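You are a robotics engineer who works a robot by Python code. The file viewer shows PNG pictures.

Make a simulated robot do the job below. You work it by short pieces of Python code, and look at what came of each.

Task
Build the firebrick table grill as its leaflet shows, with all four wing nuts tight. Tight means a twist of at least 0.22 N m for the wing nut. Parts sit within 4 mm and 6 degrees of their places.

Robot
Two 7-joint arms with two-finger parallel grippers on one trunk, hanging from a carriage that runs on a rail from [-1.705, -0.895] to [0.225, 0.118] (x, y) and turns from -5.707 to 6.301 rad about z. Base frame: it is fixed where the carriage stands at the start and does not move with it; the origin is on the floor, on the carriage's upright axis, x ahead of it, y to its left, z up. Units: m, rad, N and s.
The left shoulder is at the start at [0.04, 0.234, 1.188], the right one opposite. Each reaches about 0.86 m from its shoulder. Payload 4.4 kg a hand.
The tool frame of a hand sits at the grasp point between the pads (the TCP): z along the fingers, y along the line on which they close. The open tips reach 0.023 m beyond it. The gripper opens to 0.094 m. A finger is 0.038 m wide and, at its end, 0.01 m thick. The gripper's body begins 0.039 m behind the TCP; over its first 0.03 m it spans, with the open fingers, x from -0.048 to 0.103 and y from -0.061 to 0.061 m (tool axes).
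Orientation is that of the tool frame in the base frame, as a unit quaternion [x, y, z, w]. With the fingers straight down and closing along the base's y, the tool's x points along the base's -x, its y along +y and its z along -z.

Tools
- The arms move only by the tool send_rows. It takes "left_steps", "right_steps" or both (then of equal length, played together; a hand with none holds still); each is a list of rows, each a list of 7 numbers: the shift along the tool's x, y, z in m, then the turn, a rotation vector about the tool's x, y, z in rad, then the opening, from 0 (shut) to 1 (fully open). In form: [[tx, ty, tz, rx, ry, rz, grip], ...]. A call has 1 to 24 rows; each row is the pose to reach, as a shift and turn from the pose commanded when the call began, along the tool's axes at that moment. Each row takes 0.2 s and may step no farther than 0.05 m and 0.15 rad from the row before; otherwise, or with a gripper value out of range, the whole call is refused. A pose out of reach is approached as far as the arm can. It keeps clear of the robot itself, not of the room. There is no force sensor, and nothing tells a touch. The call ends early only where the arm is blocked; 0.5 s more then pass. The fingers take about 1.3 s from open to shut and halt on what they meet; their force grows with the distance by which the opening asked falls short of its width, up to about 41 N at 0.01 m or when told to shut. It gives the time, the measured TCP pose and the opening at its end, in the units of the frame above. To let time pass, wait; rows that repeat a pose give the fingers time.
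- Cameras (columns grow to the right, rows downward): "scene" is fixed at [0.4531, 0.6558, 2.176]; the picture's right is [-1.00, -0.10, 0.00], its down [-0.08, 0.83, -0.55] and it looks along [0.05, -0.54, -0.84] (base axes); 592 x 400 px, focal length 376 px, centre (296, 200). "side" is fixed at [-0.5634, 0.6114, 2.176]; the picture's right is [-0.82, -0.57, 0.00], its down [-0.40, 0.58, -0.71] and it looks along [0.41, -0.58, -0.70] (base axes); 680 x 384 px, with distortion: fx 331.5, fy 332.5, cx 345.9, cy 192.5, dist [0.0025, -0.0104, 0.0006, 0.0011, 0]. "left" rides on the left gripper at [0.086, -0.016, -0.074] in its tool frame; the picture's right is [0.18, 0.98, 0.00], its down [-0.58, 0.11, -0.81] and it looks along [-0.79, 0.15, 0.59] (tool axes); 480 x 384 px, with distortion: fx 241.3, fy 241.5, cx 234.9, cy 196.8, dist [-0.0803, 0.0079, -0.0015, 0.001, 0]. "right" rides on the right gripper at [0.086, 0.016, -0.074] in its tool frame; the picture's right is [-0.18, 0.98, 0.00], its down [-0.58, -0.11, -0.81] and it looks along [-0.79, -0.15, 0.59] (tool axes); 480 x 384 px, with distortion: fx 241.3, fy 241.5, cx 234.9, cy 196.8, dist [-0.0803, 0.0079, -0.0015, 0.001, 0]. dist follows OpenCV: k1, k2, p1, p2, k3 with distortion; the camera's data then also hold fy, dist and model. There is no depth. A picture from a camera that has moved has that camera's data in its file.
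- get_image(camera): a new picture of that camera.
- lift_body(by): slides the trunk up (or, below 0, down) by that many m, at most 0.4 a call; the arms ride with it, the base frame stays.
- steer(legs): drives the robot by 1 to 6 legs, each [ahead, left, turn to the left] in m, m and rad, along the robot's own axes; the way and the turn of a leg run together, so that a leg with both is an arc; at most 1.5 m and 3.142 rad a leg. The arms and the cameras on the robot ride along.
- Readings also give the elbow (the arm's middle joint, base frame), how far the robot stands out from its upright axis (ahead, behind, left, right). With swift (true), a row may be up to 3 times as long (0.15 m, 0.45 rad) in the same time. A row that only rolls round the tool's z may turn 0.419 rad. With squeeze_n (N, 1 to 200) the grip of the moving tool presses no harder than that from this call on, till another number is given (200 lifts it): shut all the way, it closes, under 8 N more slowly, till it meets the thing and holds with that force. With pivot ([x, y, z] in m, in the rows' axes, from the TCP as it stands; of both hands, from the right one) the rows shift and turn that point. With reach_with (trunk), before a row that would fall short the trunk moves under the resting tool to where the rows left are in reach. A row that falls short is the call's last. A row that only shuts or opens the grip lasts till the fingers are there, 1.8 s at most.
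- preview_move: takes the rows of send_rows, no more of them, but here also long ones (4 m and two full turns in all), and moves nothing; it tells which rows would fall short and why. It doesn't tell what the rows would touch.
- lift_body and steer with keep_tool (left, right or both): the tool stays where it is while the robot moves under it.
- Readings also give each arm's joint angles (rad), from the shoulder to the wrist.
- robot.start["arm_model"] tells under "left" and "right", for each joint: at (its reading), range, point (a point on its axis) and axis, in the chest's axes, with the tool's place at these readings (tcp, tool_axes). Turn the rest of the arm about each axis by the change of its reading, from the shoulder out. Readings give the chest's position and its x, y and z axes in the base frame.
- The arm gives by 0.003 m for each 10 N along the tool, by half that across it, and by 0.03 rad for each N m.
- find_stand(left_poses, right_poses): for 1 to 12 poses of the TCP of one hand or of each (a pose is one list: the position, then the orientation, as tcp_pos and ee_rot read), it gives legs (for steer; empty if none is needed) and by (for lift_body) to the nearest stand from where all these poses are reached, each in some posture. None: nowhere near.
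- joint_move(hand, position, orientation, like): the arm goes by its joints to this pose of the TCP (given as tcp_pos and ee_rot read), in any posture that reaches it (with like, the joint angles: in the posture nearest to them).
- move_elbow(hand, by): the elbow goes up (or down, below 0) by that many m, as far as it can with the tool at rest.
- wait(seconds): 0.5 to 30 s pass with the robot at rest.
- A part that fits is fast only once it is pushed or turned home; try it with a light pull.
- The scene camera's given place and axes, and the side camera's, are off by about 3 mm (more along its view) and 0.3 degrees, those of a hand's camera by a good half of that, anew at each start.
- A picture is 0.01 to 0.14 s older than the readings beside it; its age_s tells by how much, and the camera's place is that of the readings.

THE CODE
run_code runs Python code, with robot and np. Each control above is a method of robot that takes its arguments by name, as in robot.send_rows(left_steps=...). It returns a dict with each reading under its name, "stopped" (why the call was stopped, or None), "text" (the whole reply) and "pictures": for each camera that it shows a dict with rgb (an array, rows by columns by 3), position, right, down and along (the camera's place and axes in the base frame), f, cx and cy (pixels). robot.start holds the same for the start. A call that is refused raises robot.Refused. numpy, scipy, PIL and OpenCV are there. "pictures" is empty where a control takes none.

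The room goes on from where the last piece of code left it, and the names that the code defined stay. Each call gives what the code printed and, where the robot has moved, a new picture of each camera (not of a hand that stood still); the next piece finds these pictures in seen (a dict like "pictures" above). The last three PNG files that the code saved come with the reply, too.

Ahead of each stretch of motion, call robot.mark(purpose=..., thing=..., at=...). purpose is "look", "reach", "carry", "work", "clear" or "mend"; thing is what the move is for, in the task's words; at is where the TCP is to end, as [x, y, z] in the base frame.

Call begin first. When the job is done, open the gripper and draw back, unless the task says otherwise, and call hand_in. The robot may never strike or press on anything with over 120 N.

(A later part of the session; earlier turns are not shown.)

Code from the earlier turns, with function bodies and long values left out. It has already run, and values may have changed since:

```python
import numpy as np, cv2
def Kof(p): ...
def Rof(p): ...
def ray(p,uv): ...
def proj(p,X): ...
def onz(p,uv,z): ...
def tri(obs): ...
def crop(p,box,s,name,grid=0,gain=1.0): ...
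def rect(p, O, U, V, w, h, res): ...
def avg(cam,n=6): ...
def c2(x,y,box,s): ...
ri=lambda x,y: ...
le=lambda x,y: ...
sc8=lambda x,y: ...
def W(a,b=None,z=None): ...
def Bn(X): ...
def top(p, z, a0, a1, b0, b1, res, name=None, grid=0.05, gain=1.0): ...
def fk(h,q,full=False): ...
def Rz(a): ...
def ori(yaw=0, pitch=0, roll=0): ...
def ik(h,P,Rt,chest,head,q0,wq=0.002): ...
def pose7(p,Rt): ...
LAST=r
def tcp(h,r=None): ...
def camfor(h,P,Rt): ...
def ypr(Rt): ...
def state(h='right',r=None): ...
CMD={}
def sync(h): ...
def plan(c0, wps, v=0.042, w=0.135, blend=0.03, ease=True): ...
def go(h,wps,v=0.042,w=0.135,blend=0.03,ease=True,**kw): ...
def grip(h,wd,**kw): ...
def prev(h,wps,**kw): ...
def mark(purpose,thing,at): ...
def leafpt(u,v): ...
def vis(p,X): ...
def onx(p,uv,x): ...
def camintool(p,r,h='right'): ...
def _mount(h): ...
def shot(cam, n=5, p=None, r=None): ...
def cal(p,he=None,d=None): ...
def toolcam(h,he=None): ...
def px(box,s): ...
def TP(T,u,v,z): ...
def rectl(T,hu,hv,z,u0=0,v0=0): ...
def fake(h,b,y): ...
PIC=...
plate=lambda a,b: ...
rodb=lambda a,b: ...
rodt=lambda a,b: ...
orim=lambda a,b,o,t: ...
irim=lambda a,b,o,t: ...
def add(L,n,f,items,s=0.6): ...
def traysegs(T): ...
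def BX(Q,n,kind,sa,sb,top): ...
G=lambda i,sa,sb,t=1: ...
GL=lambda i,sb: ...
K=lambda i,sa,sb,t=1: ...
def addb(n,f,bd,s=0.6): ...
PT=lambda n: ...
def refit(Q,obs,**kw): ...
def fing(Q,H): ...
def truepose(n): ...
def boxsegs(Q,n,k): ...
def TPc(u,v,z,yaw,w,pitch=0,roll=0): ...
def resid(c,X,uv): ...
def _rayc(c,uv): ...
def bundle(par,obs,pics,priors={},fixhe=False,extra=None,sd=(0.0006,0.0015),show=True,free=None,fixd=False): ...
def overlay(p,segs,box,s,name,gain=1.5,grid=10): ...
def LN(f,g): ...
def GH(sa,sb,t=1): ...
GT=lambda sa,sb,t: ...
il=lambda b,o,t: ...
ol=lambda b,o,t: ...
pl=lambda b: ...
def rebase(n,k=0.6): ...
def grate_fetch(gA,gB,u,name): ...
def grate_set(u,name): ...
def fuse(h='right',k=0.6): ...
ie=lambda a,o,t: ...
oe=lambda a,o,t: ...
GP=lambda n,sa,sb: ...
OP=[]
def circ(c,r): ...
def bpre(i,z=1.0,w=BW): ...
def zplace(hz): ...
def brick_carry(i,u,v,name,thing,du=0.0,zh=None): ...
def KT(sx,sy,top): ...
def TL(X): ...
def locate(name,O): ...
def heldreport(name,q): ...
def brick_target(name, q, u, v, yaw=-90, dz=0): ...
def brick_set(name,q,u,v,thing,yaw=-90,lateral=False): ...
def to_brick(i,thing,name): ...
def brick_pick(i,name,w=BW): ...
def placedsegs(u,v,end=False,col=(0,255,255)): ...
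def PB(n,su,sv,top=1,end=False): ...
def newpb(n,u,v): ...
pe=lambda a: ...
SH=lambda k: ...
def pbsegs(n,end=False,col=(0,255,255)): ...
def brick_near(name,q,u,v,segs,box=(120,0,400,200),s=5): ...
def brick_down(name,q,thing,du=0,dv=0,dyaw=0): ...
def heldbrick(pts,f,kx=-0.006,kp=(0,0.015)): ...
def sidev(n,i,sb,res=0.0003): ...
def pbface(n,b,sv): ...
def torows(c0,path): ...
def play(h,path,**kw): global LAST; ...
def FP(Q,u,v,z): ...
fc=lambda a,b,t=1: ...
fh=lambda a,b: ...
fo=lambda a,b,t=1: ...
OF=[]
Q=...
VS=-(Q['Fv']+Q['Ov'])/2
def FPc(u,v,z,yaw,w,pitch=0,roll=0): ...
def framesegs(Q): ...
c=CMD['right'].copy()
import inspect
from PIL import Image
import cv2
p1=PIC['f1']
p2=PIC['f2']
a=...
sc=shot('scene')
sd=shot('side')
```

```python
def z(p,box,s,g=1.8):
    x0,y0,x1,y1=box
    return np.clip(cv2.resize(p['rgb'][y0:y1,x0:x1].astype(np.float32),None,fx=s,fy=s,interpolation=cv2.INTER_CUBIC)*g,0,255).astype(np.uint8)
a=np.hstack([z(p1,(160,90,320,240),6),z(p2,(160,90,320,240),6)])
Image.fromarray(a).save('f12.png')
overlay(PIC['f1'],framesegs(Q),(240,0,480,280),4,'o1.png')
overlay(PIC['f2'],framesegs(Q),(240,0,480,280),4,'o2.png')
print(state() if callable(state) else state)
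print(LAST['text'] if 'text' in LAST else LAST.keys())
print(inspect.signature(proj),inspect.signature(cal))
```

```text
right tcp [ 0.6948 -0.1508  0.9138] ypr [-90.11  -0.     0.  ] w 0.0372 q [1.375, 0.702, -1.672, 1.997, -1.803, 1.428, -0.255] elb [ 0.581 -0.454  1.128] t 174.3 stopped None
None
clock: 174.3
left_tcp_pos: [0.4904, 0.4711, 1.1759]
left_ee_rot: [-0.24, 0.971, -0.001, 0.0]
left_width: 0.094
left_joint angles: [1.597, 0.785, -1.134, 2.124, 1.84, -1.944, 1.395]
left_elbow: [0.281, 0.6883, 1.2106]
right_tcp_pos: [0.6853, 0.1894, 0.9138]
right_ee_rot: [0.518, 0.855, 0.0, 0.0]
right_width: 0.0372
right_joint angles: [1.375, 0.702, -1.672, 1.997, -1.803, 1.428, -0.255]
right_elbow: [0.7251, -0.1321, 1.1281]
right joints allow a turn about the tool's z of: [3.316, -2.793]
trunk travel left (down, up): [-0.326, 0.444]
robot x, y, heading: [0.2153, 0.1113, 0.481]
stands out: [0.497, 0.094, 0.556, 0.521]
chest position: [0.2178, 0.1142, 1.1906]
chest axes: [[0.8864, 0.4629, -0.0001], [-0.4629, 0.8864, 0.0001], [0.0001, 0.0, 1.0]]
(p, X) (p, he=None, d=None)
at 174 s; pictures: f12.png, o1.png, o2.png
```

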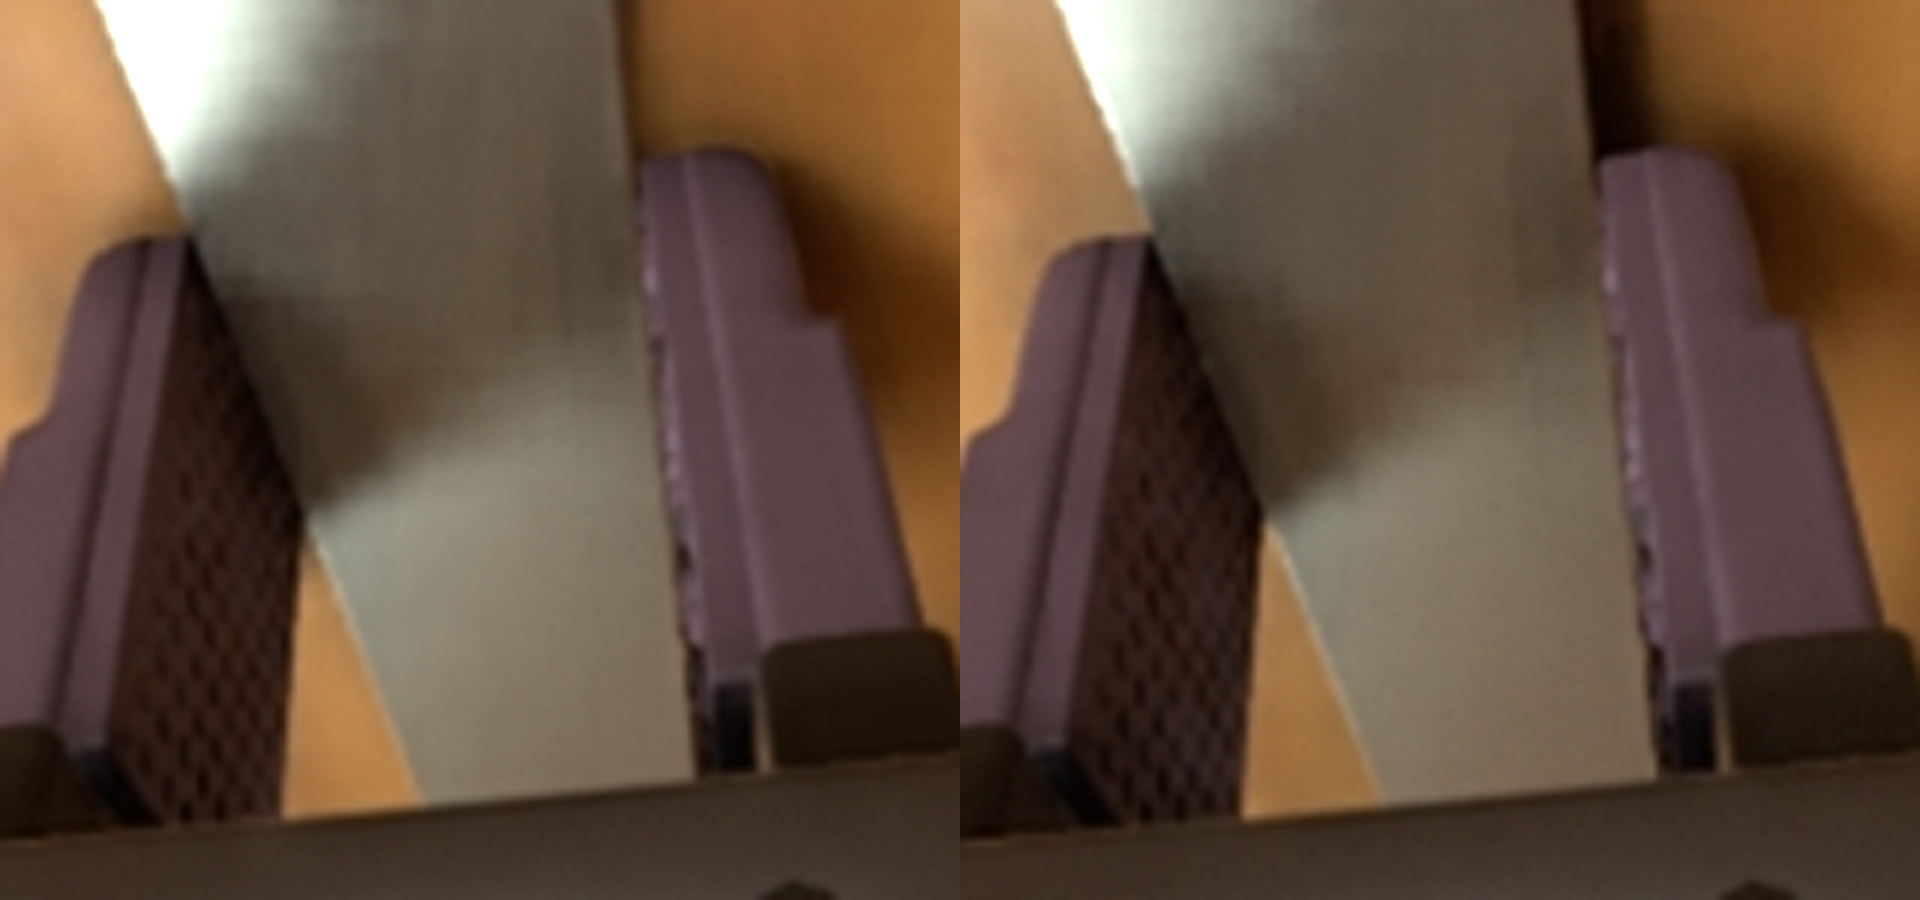

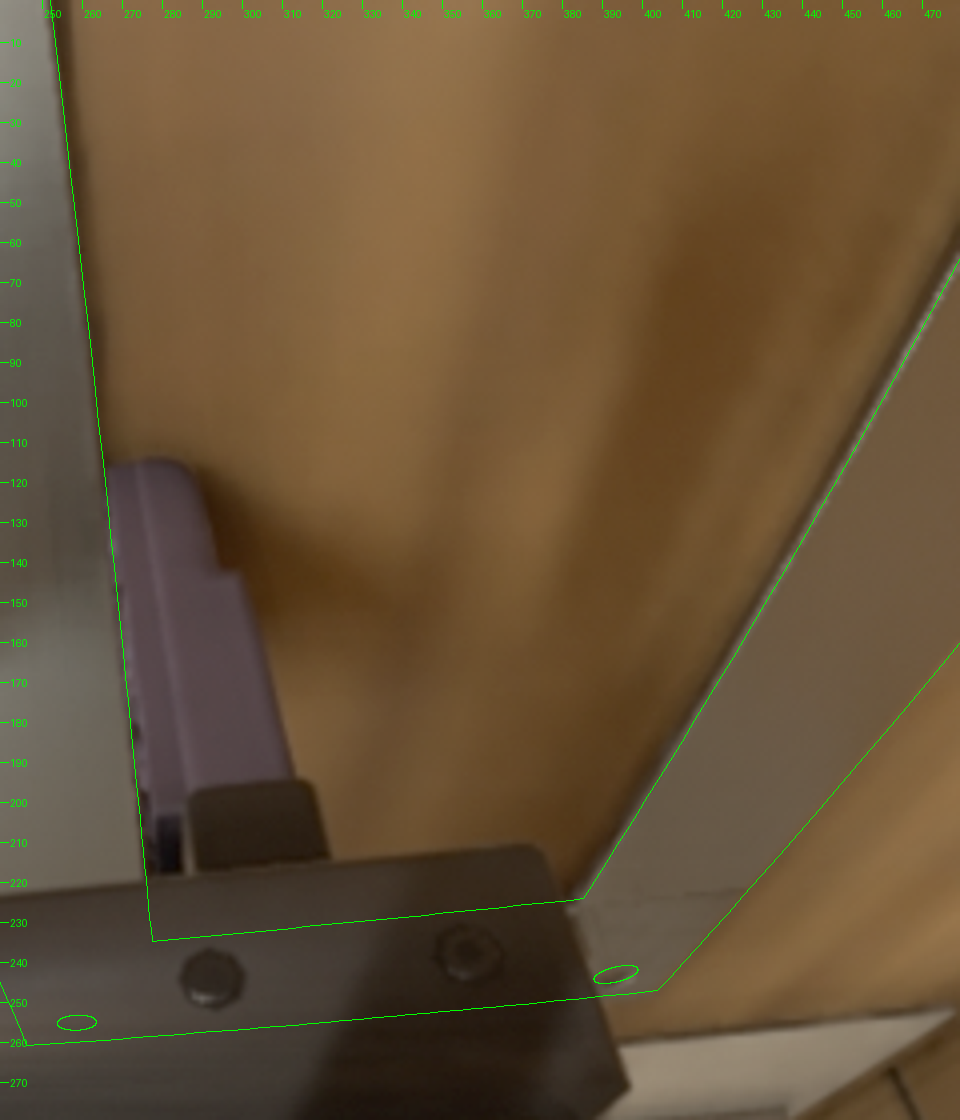

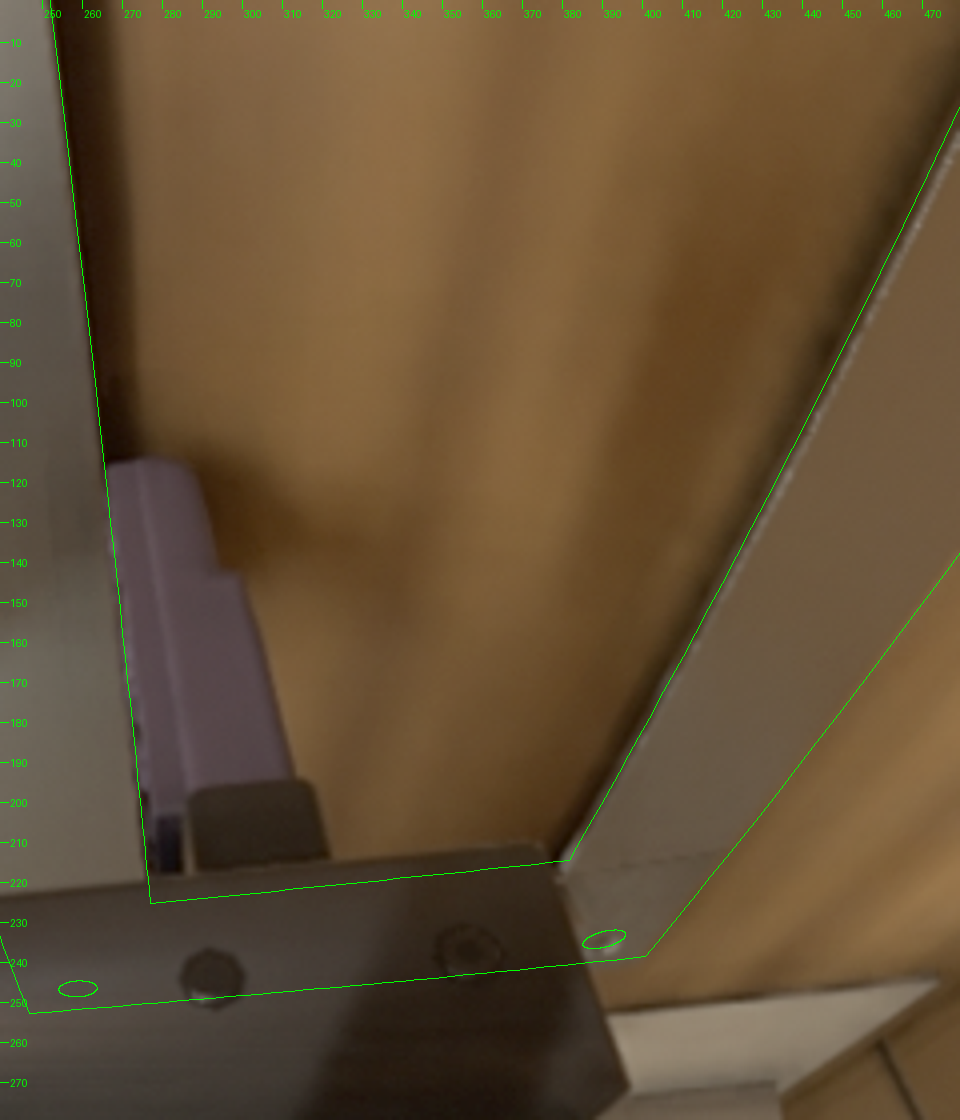

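```python
print(CMD['right'])
c=CMD['right'].copy()
tgt=FPc(0,0,0.0245,-90,0.064); print(tgt)
mark('mend','top frame',tgt[:3])
go('right',[[c[0],c[1],0.9042,c[3],c[4],c[5],c[6]]],v=0.012)
grip('right',0.046)
state()
go('right',[[c[0],c[1],0.912,c[3],c[4],c[5],0.047],[tgt[0],tgt[1],0.912,tgt[3],0,0,0.064]],v=0.03,blend=0.004)
state()
PIC['f3']=shot('right')
overlay(PIC['f3'],framesegs(Q),(0,0,480,300),3,'o1.png')
```

```text
[  0.6949  -0.1506   0.9138 -89.8301   0.       0.       0.    ]
[np.float64(0.7597812810877577), np.float64(-0.1503908721515028), np.float64(0.9033383938125253), np.float64(-89.83009605409225), 0, 0, 0.064]
right tcp [ 0.6941 -0.1507  0.905 ] ypr [-89.96   0.02   0.41] w 0.0372 q [1.361, 0.7, -1.679, 1.993, -1.826, 1.415, -0.253] elb [ 0.583 -0.454  1.125] t 174.9 stopped None
right tcp [ 0.6962 -0.1513  0.906 ] ypr [-89.8    0.12  -0.2 ] w 0.0458 q [1.363, 0.698, -1.677, 1.984, -1.812, 1.422, -0.26] elb [ 0.585 -0.452  1.124] t 175.6 stopped None
right tcp [ 0.6962 -0.1513  0.906 ] ypr [-89.8    0.12  -0.2 ] w 0.0458 q [1.363, 0.698, -1.677, 1.984, -1.812, 1.422, -0.26] elb [ 0.585 -0.452  1.124] t 175.6 stopped None
right tcp [ 0.7594 -0.1504  0.9127] ypr [-89.8    0.35   0.08] w 0.0644 q [1.386, 0.627, -1.644, 1.759, -1.758, 1.426, -0.424] elb [ 0.602 -0.433  1.128] t 176.9 stopped None
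right tcp [ 0.7594 -0.1504  0.9127] ypr [-89.8    0.35   0.08] w 0.0644 q [1.386, 0.627, -1.644, 1.759, -1.758, 1.426, -0.424] elb [ 0.602 -0.433  1.128] t 176.9 stopped None
at 177 s; pictures: scene, right, side, o1.png
```

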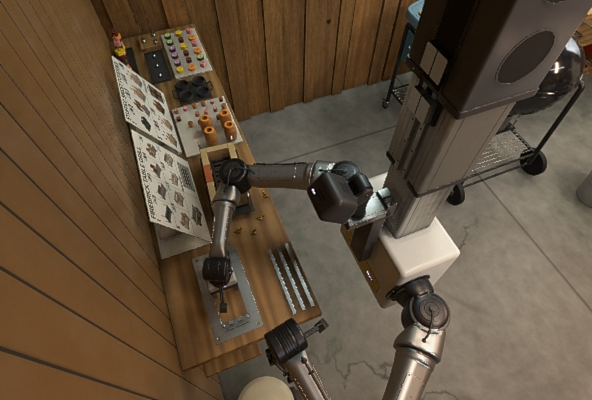

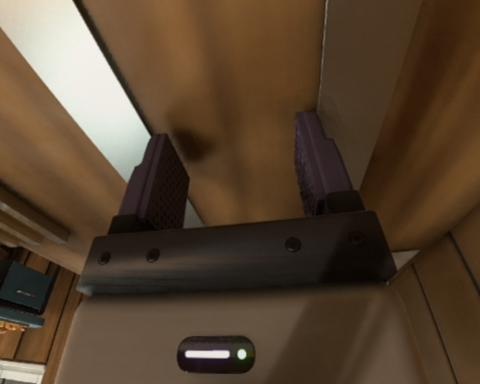

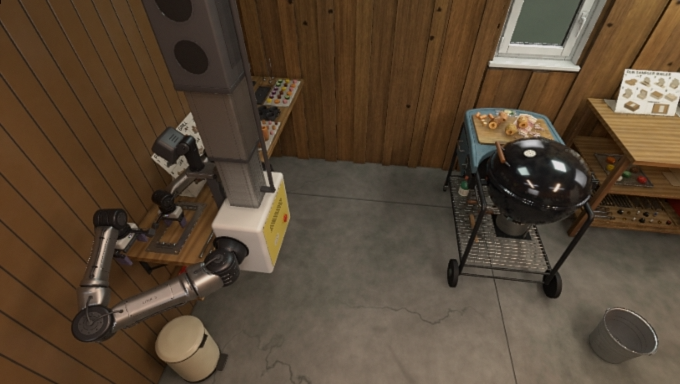

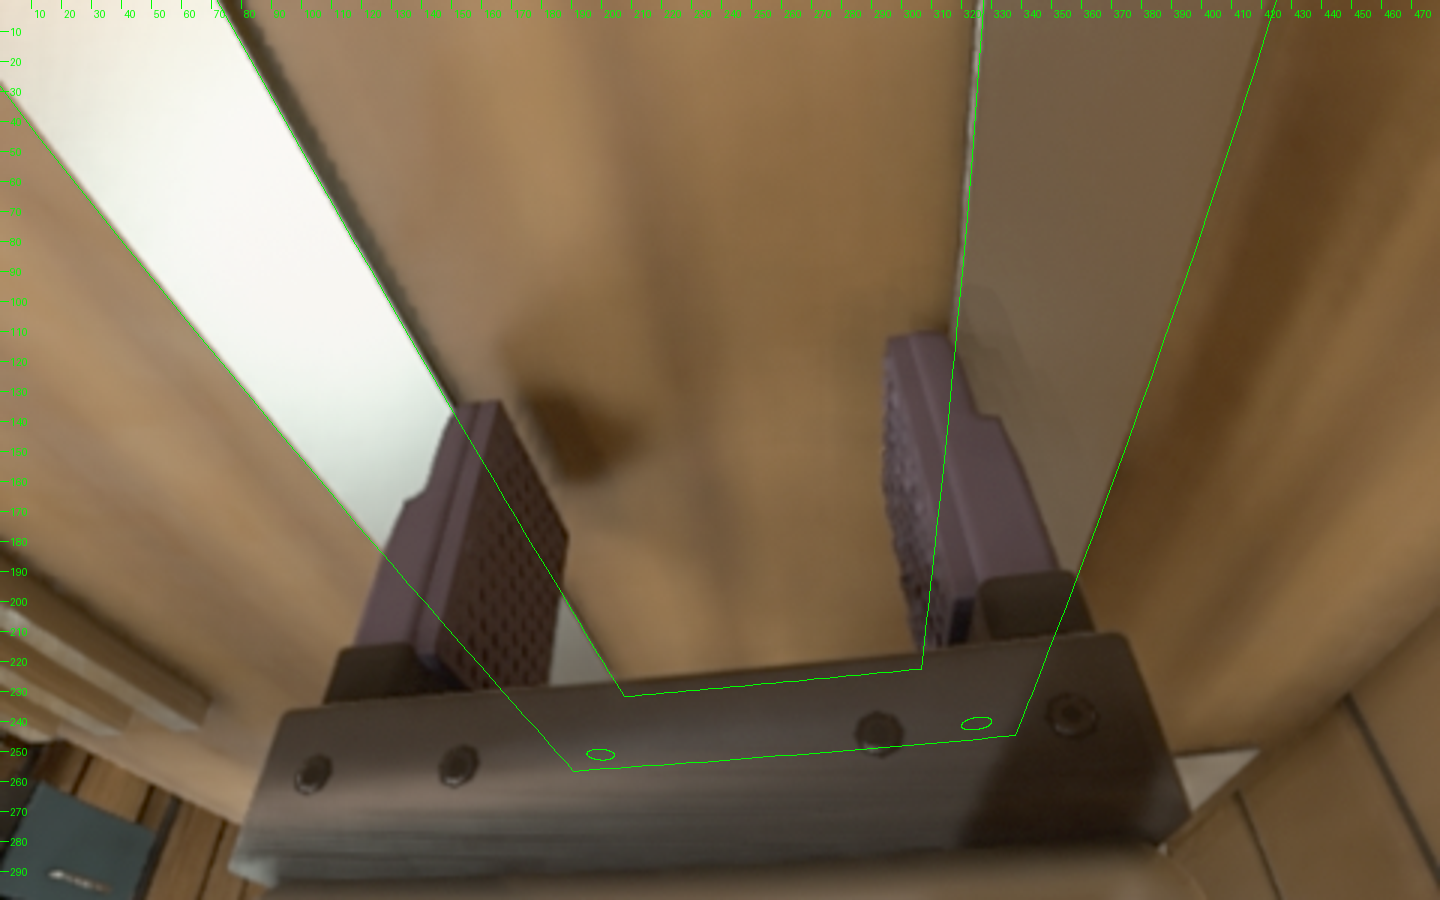

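```python
mark('reach','top frame',tgt[:3])
go('right',[[tgt[0],tgt[1],0.9018,tgt[3],-0.2,0,0.064]],v=0.012)
grip('right',0.094)
PIC['f4']=shot('right')
Image.fromarray(z(PIC['f4'],(100,80,380,240),6,1.6)).save('f12.png')
```

```text
right tcp [ 0.761  -0.1504  0.9039] ypr [-89.86   0.29   0.18] w 0.0645 q [1.37, 0.623, -1.651, 1.747, -1.772, 1.41, -0.428] elb [ 0.6   -0.428  1.124] t 177.5 stopped None
right tcp [ 0.7604 -0.1506  0.9039] ypr [-89.86   0.16  -0.04] w 0.0758 q [1.368, 0.625, -1.649, 1.747, -1.77, 1.408, -0.431] elb [ 0.6   -0.431  1.125] t 182.6 stopped None
at 183 s; pictures: scene, right, side, f12.png
```

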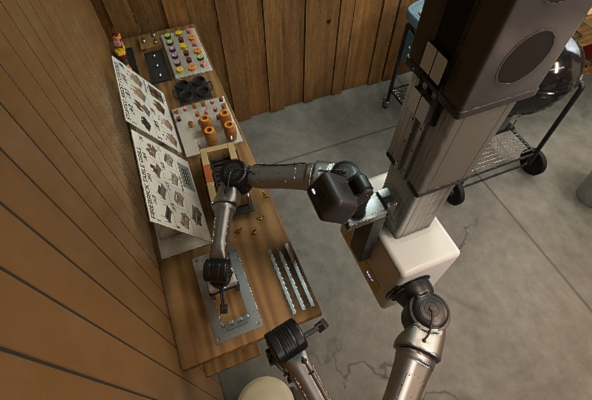

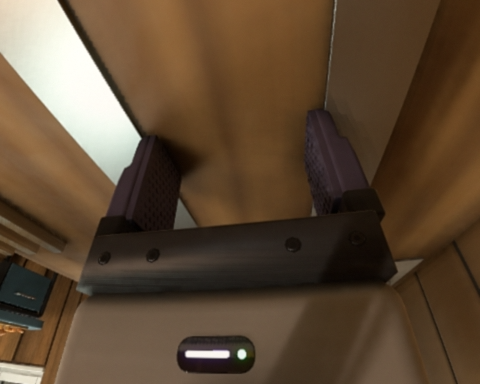

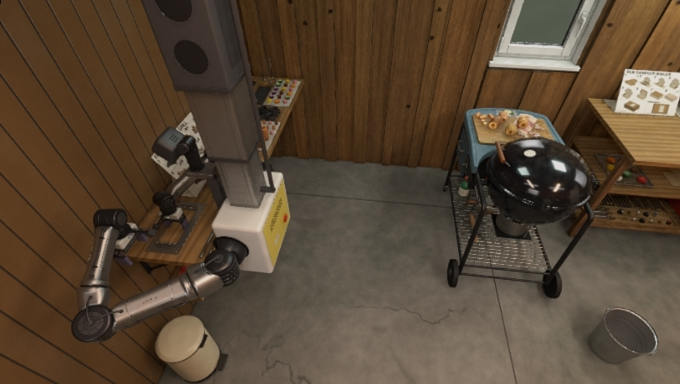

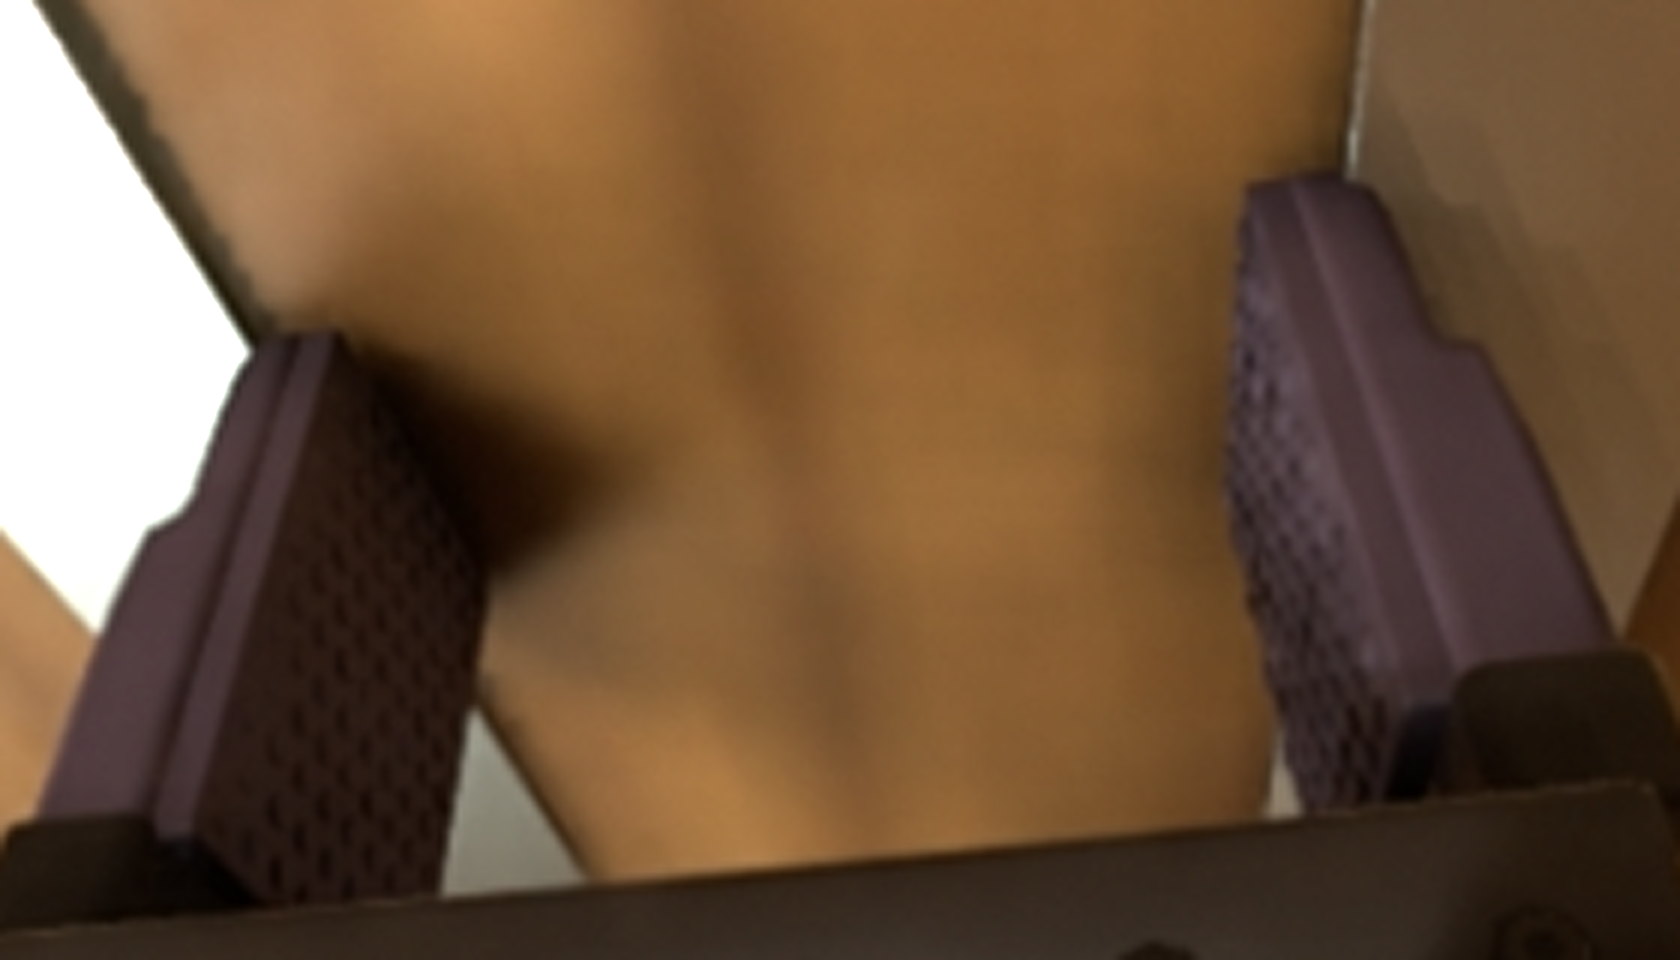

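```python
mark('carry','top frame',TP(Q,0,0,Q['bh']+0.025))
c=CMD['right'].copy()
go('right',[[c[0],c[1],0.9135,c[3],c[4],c[5],0.094]],v=0.01)
PIC['f5']=shot('right')
a=np.hstack([z(PIC['f4'],(0,0,480,260),2,1.3),z(PIC['f5'],(0,0,480,260),2,1.3)])
Image.fromarray(a).save('f12.png')
Image.fromarray(z(PIC['f5'],(100,80,380,240),6,1.6)).save('o1.png')
```

```text
right tcp [ 0.7602 -0.1514  0.9106] ypr [-89.86   0.12  -0.2 ] w 0.0758 q [1.381, 0.628, -1.642, 1.754, -1.759, 1.422, -0.429] elb [ 0.601 -0.429  1.127] t 184.2 stopped None
at 185 s; pictures: scene, right, side, f12.png, o1.png
```

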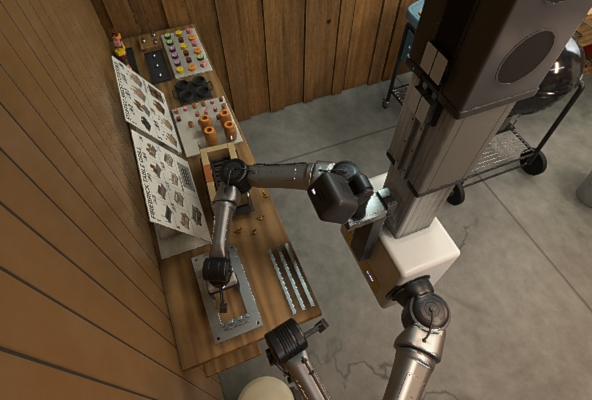

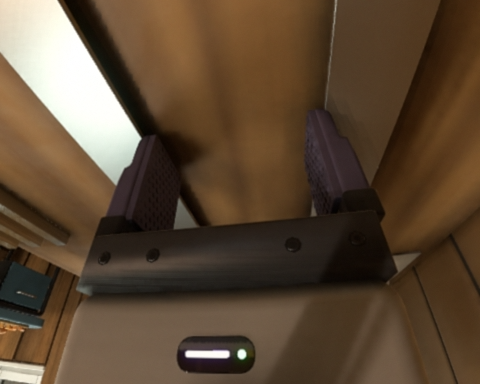

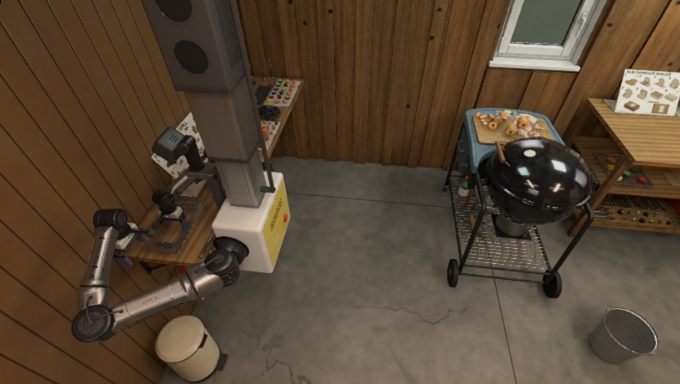

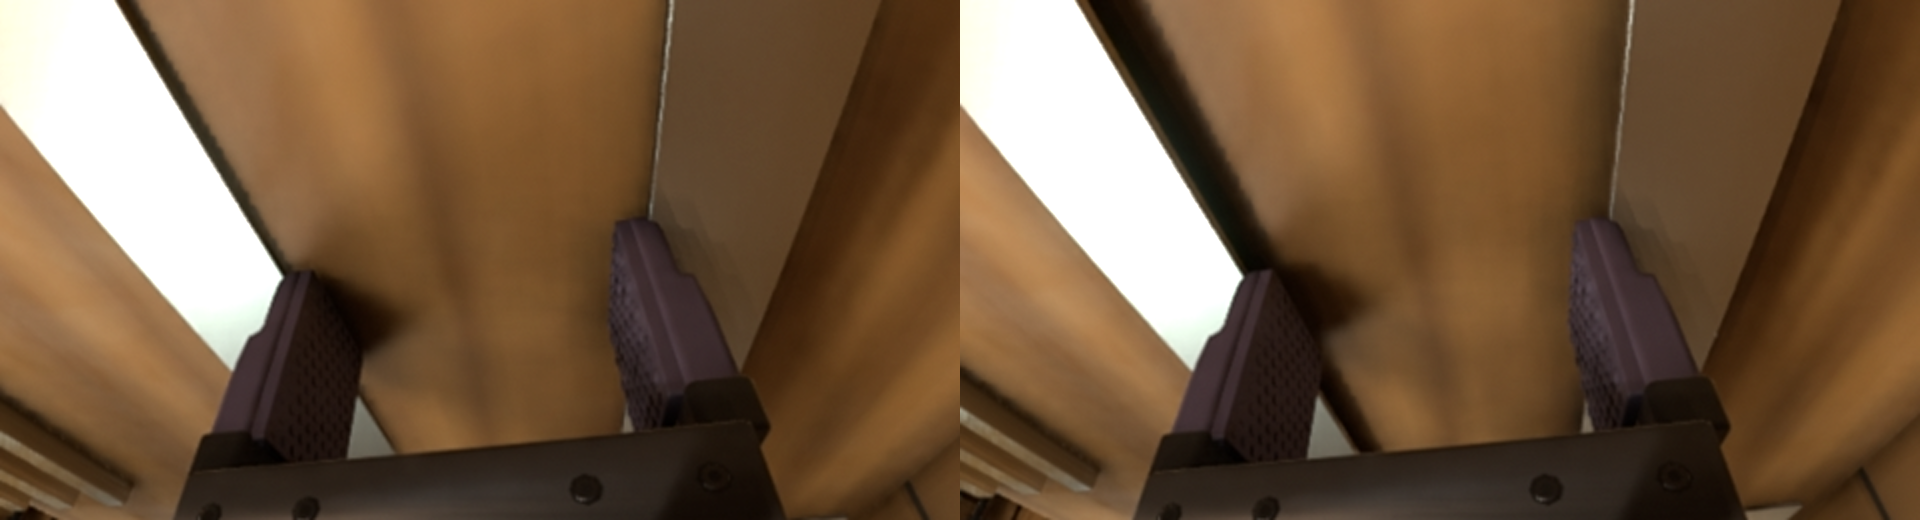

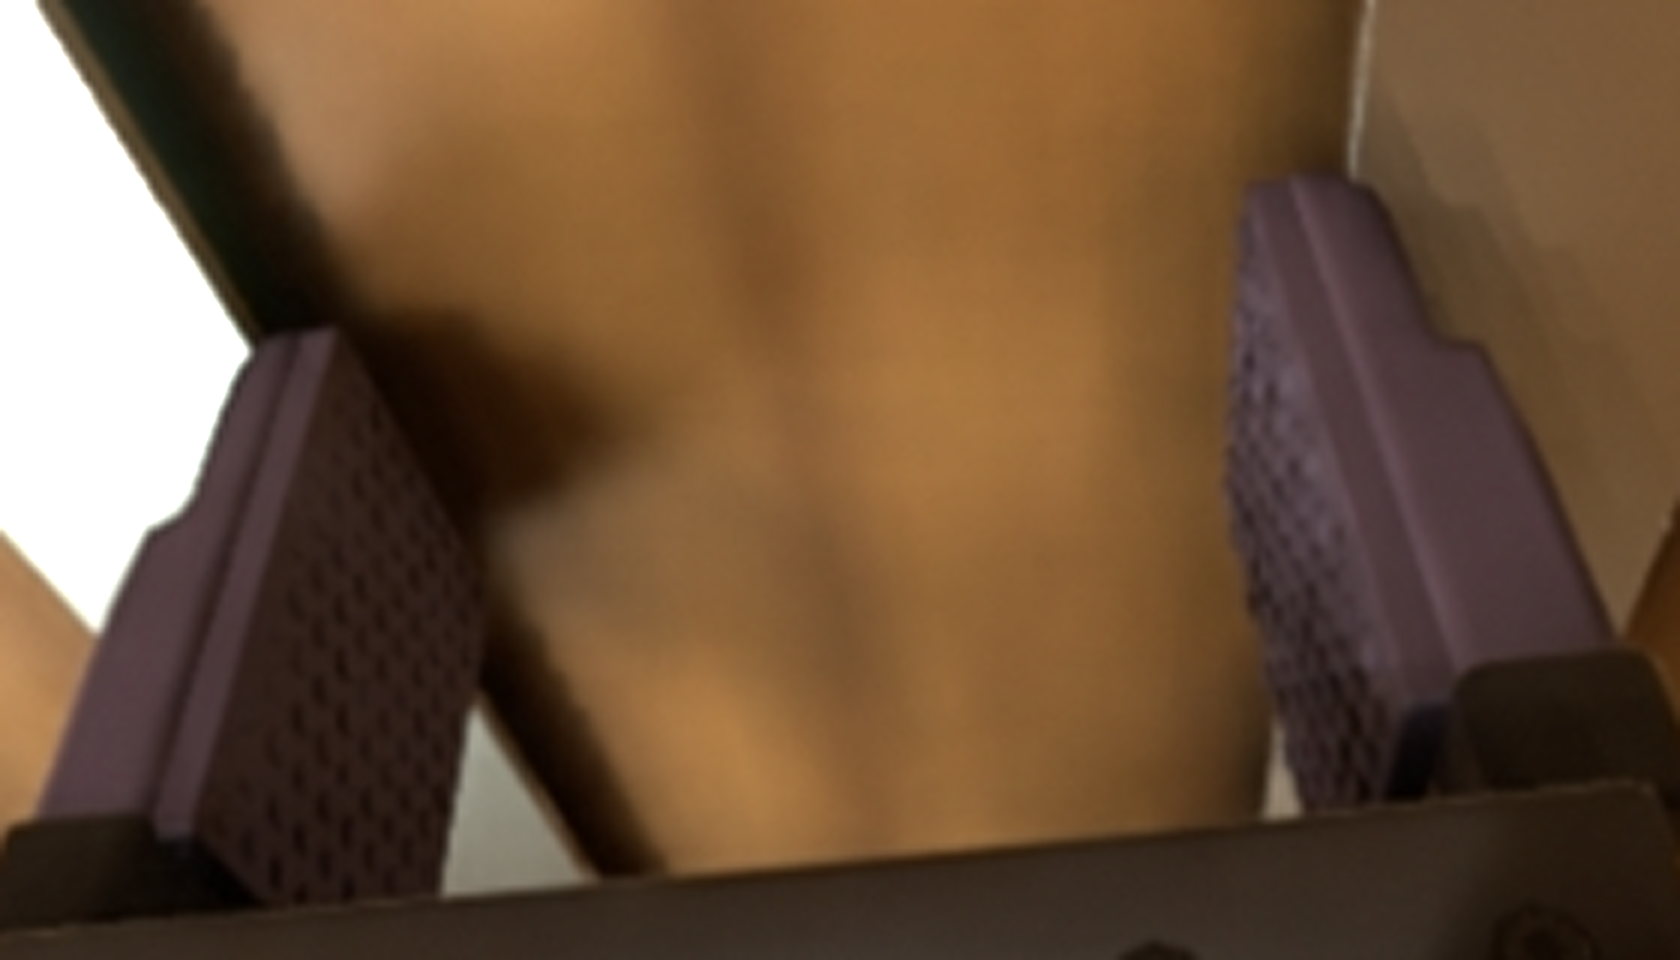

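```python
def edgex(p,row,x0,x1,sign):
    g=p['rgb'][row-2:row+3,x0:x1].astype(float).mean(2).mean(0)
    d=sign*np.diff(g); i=np.argmax(d); lo=max(i-3,0); w=np.clip(d[lo:i+4],0,None)**2
    return x0+0.5+lo+(w*np.arange(len(w))).sum()/w.sum()
def edges(p): return np.round([edgex(p,10,55,80,-1),edgex(p,120,120,140,-1),edgex(p,70,5,30,1),edgex(p,170,85,112,1),edgex(p,10,328,340,1),edgex(p,100,322,332,1),edgex(p,10,425,445,-1),edgex(p,150,375,395,-1)],2)
print(edges(PIC['f4'])); print(edges(PIC['f5']))
r=robot.wait(seconds=4); print(r['right_width'],r['right_tcp_pos'],r['clock'])
PIC['f6']=shot('right'); print(edges(PIC['f6']))
```

```text
[ 63.08 129.73  14.98 101.73 333.46 324.49 436.35 384.2 ]
[ 63.11 129.89  14.95 101.79 333.85 324.59 436.81 384.39]
0.0758 [0.7431, 0.2191, 0.9103] 190.8
[ 63.23 129.95  15.04 101.77 333.68 324.57 436.47 384.36]
at 191 s; pictures: scene, side
```

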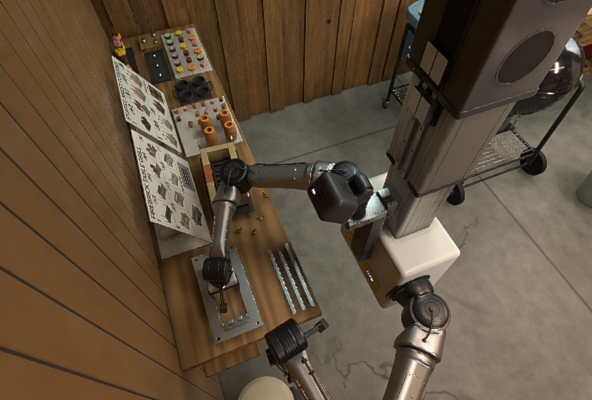

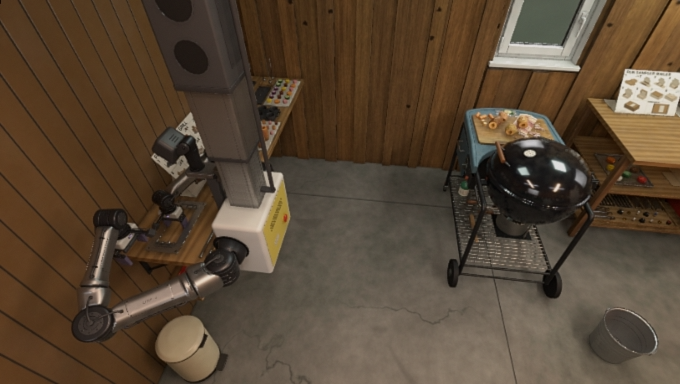

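```python
c=CMD['right'].copy()
hov=TPc(0,0,Q['rh']+0.025+0.010+0.003,-90,0.094); print(np.round(hov,4))
wps=[[0.745,-0.155,0.98,-90,0,0,0.094],[0.675,-0.225,1.062,-91,0,0,0.094],[0.64,-0.42,1.066,-93.5,0,0,0.094],[hov[0],hov[1]+0.02,1.062,hov[3],0,0,0.094],hov]
print(prev('right',wps))
```

```text
[  0.6286  -0.5868   0.1433 -94.77     0.       0.       0.094 ]
36 right hand would fall short: row 18, 19, 20, 21, 22, 23, 24 (row 18: the arm is stretched; short by 0.025 m and 0.0 rad; no clear posture reaches the last pose from here; with reach_with the robot looks for a place from which the rows are in reach)
None
at 193 s; pictures: scene, side
```

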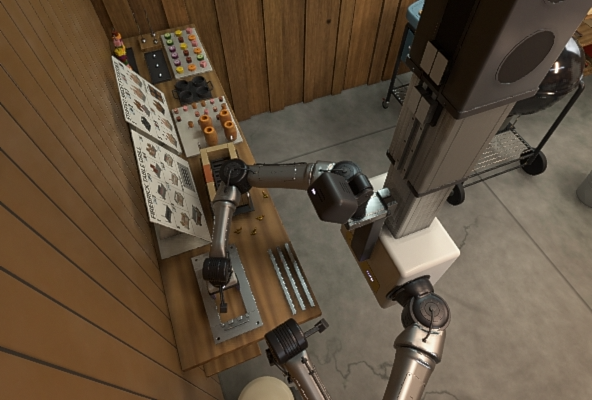

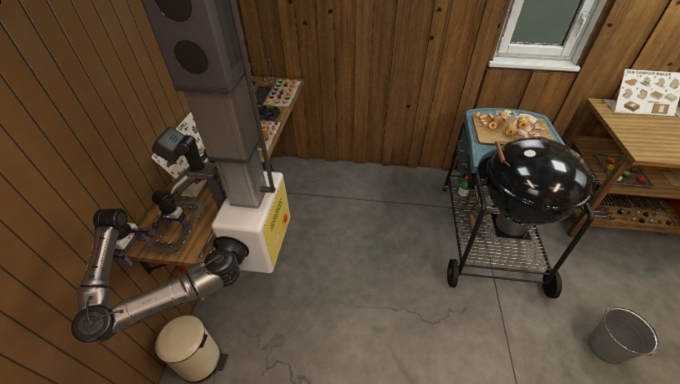

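```python
hov=TPc(0,0,Q['z']+Q['rh']+0.025+0.010+0.003,-90,0.094); print(np.round(hov,4))
wps=[[0.745,-0.155,0.98,-90,0,0,0.094],[0.675,-0.225,1.062,-91,0,0,0.094],[0.64,-0.42,1.066,-93.5,0,0,0.094],[hov[0],hov[1]+0.02,1.062,hov[3],0,0,0.094],hov]
prev('right',wps)
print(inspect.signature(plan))
pth=plan('right',wps,v=0.036,blend=0.05); print(len(pth)); print(np.round(pth,4))
```

```text
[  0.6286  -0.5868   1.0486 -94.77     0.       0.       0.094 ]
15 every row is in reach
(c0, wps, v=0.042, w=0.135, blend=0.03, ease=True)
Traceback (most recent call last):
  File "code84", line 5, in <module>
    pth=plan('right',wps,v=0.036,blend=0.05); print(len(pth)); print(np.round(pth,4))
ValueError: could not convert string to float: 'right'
at 195 s; pictures: scene, side
```

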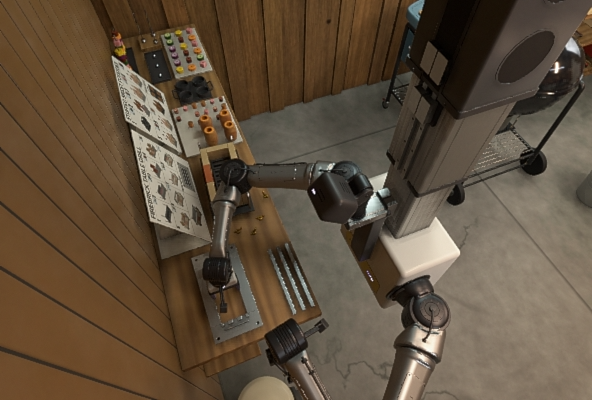

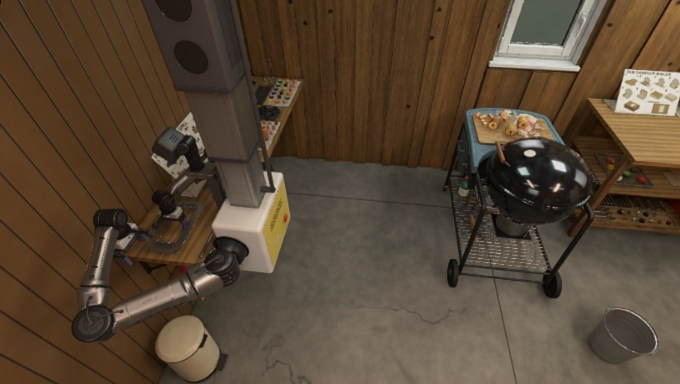

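```python
def smooth(c0,wps,n,blend=0.05):
    f=np.array([c0]+list(plan(c0,wps,v=0.002,w=0.0065,blend=blend,ease=False)))
    s=np.linspace(0,1,len(f)); t=np.arange(1,n+1)/n
    tt=np.linspace(0,1,2001); vel=np.minimum(1,np.minimum(np.sin(np.clip(tt/0.3,0,1)*np.pi/2)**1.5,np.sin(np.clip((1-tt)/0.3,0,1)*np.pi/2)**1.5)); S=np.cumsum(vel); S/=S[-1]
    u=np.interp(t,tt,S)
    return [np.array([np.interp(x,s,f[:,k]) for k in range(7)]) for x in u]
hov[2]=1.052; wps[-1]=hov
pth=smooth(CMD['right'].copy(),wps,24)
print(np.round(np.linalg.norm(np.diff(np.array([CMD['right']]+pth)[:,:3],axis=0),axis=1),3)); print(np.round(pth[-1],4))
mark('carry','top frame',TP(Q,0,0,Q['z']+Q['bh']+0.025))
play('right',pth)
PIC['f7']=shot('right'); print(edges(PIC['f7']))
segs=traysegs(Q)
for n in ('RB','RF','YB1','YB2','YF1','YF2'): segs=segs+pbsegs(n)
overlay(PIC['f7'],segs,(0,0,480,300),3,'o1.png')
```

```text
[0.001 0.006 0.012 0.018 0.024 0.028 0.031 0.031 0.031 0.031 0.031 0.031 0.031 0.031 0.031 0.031 0.031 0.031 0.028 0.024 0.018 0.012 0.006 0.001]
[  0.6286  -0.5868   1.052  -94.77     0.       0.       0.094 ]
[ 63.43 129.95  15.21 102.15 333.64 324.62 436.55 388.14]
at 201 s; pictures: scene, right, side, o1.png
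```

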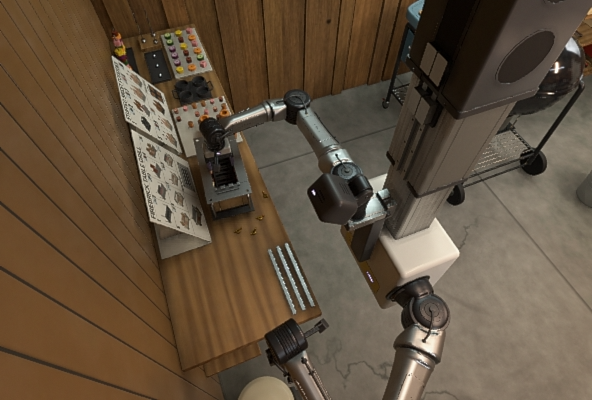

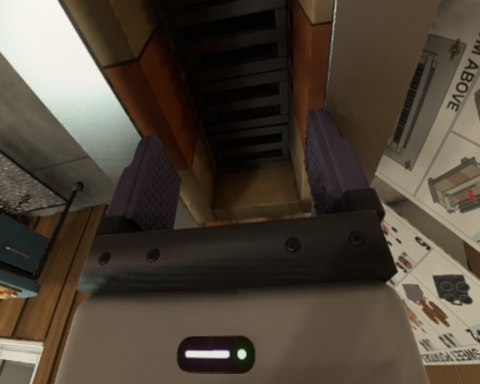

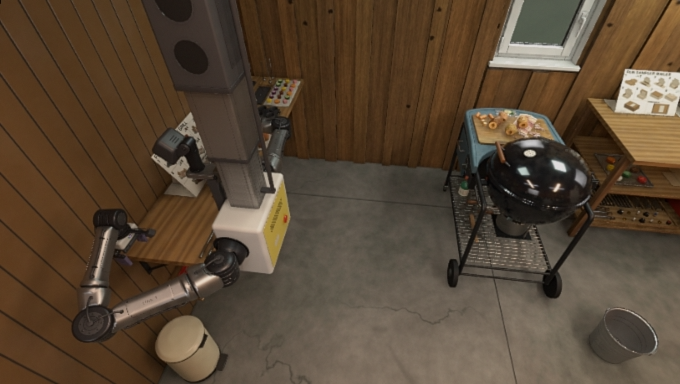

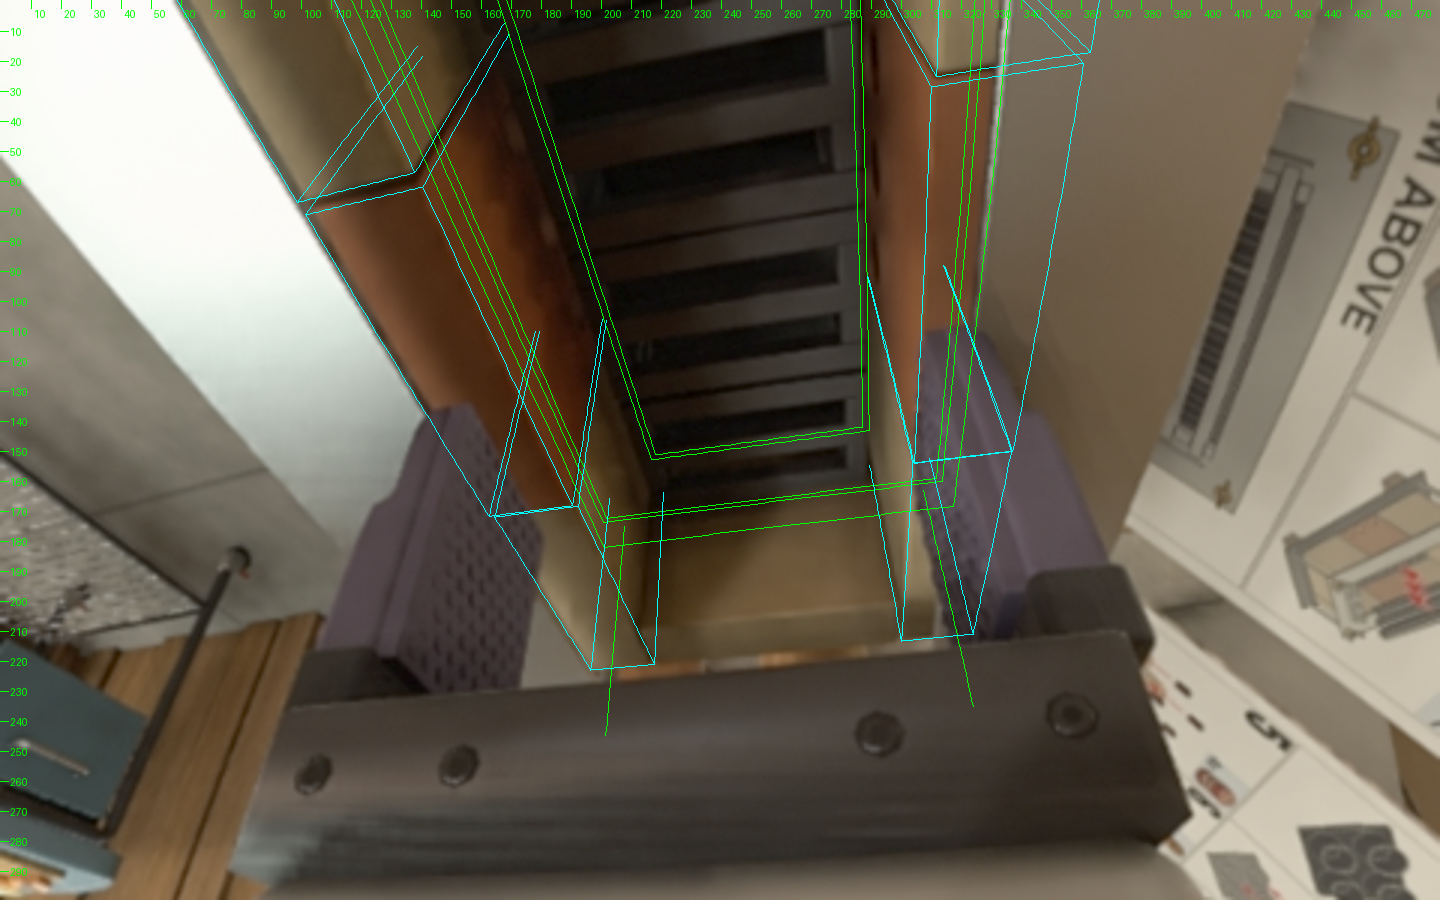

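```python
state()
print('true',np.round(truepose('f7'),4),'cmd',np.round(CMD['right'],4), TL(truepose('f7')[:3]))
crop(PIC['f7'],(80,0,220,110),10,'o1.png',grid=0,gain=2.5)
crop(PIC['f7'],(260,0,360,110),10,'o2.png',grid=0,gain=2.5)
crop(PIC['f7'],(160,130,330,240),9,'o3.png',grid=0,gain=2.8)
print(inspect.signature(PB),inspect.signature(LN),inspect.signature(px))
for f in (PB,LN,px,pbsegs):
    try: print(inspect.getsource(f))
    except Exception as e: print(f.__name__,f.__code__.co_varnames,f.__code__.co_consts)
print(len(OP), set(o[0] for o in OP))
```

```text
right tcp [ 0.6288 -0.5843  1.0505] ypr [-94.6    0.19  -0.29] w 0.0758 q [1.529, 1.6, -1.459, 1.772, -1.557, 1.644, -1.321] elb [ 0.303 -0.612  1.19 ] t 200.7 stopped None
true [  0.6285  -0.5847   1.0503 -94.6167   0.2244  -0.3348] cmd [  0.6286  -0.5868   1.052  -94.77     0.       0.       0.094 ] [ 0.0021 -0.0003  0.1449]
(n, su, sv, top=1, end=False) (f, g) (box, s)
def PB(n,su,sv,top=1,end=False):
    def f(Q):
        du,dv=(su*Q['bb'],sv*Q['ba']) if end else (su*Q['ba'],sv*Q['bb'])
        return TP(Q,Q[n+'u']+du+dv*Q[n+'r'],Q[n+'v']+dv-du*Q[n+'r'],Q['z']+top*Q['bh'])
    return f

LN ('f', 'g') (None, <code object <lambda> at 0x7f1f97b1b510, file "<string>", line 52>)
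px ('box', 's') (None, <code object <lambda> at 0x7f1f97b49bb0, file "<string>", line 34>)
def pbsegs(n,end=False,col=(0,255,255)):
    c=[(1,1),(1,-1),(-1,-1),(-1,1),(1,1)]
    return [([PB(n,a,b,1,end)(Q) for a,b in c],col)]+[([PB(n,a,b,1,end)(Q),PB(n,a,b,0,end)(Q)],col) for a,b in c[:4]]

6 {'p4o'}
at 201 s; pictures: o1.png, o2.png, o3.png
```

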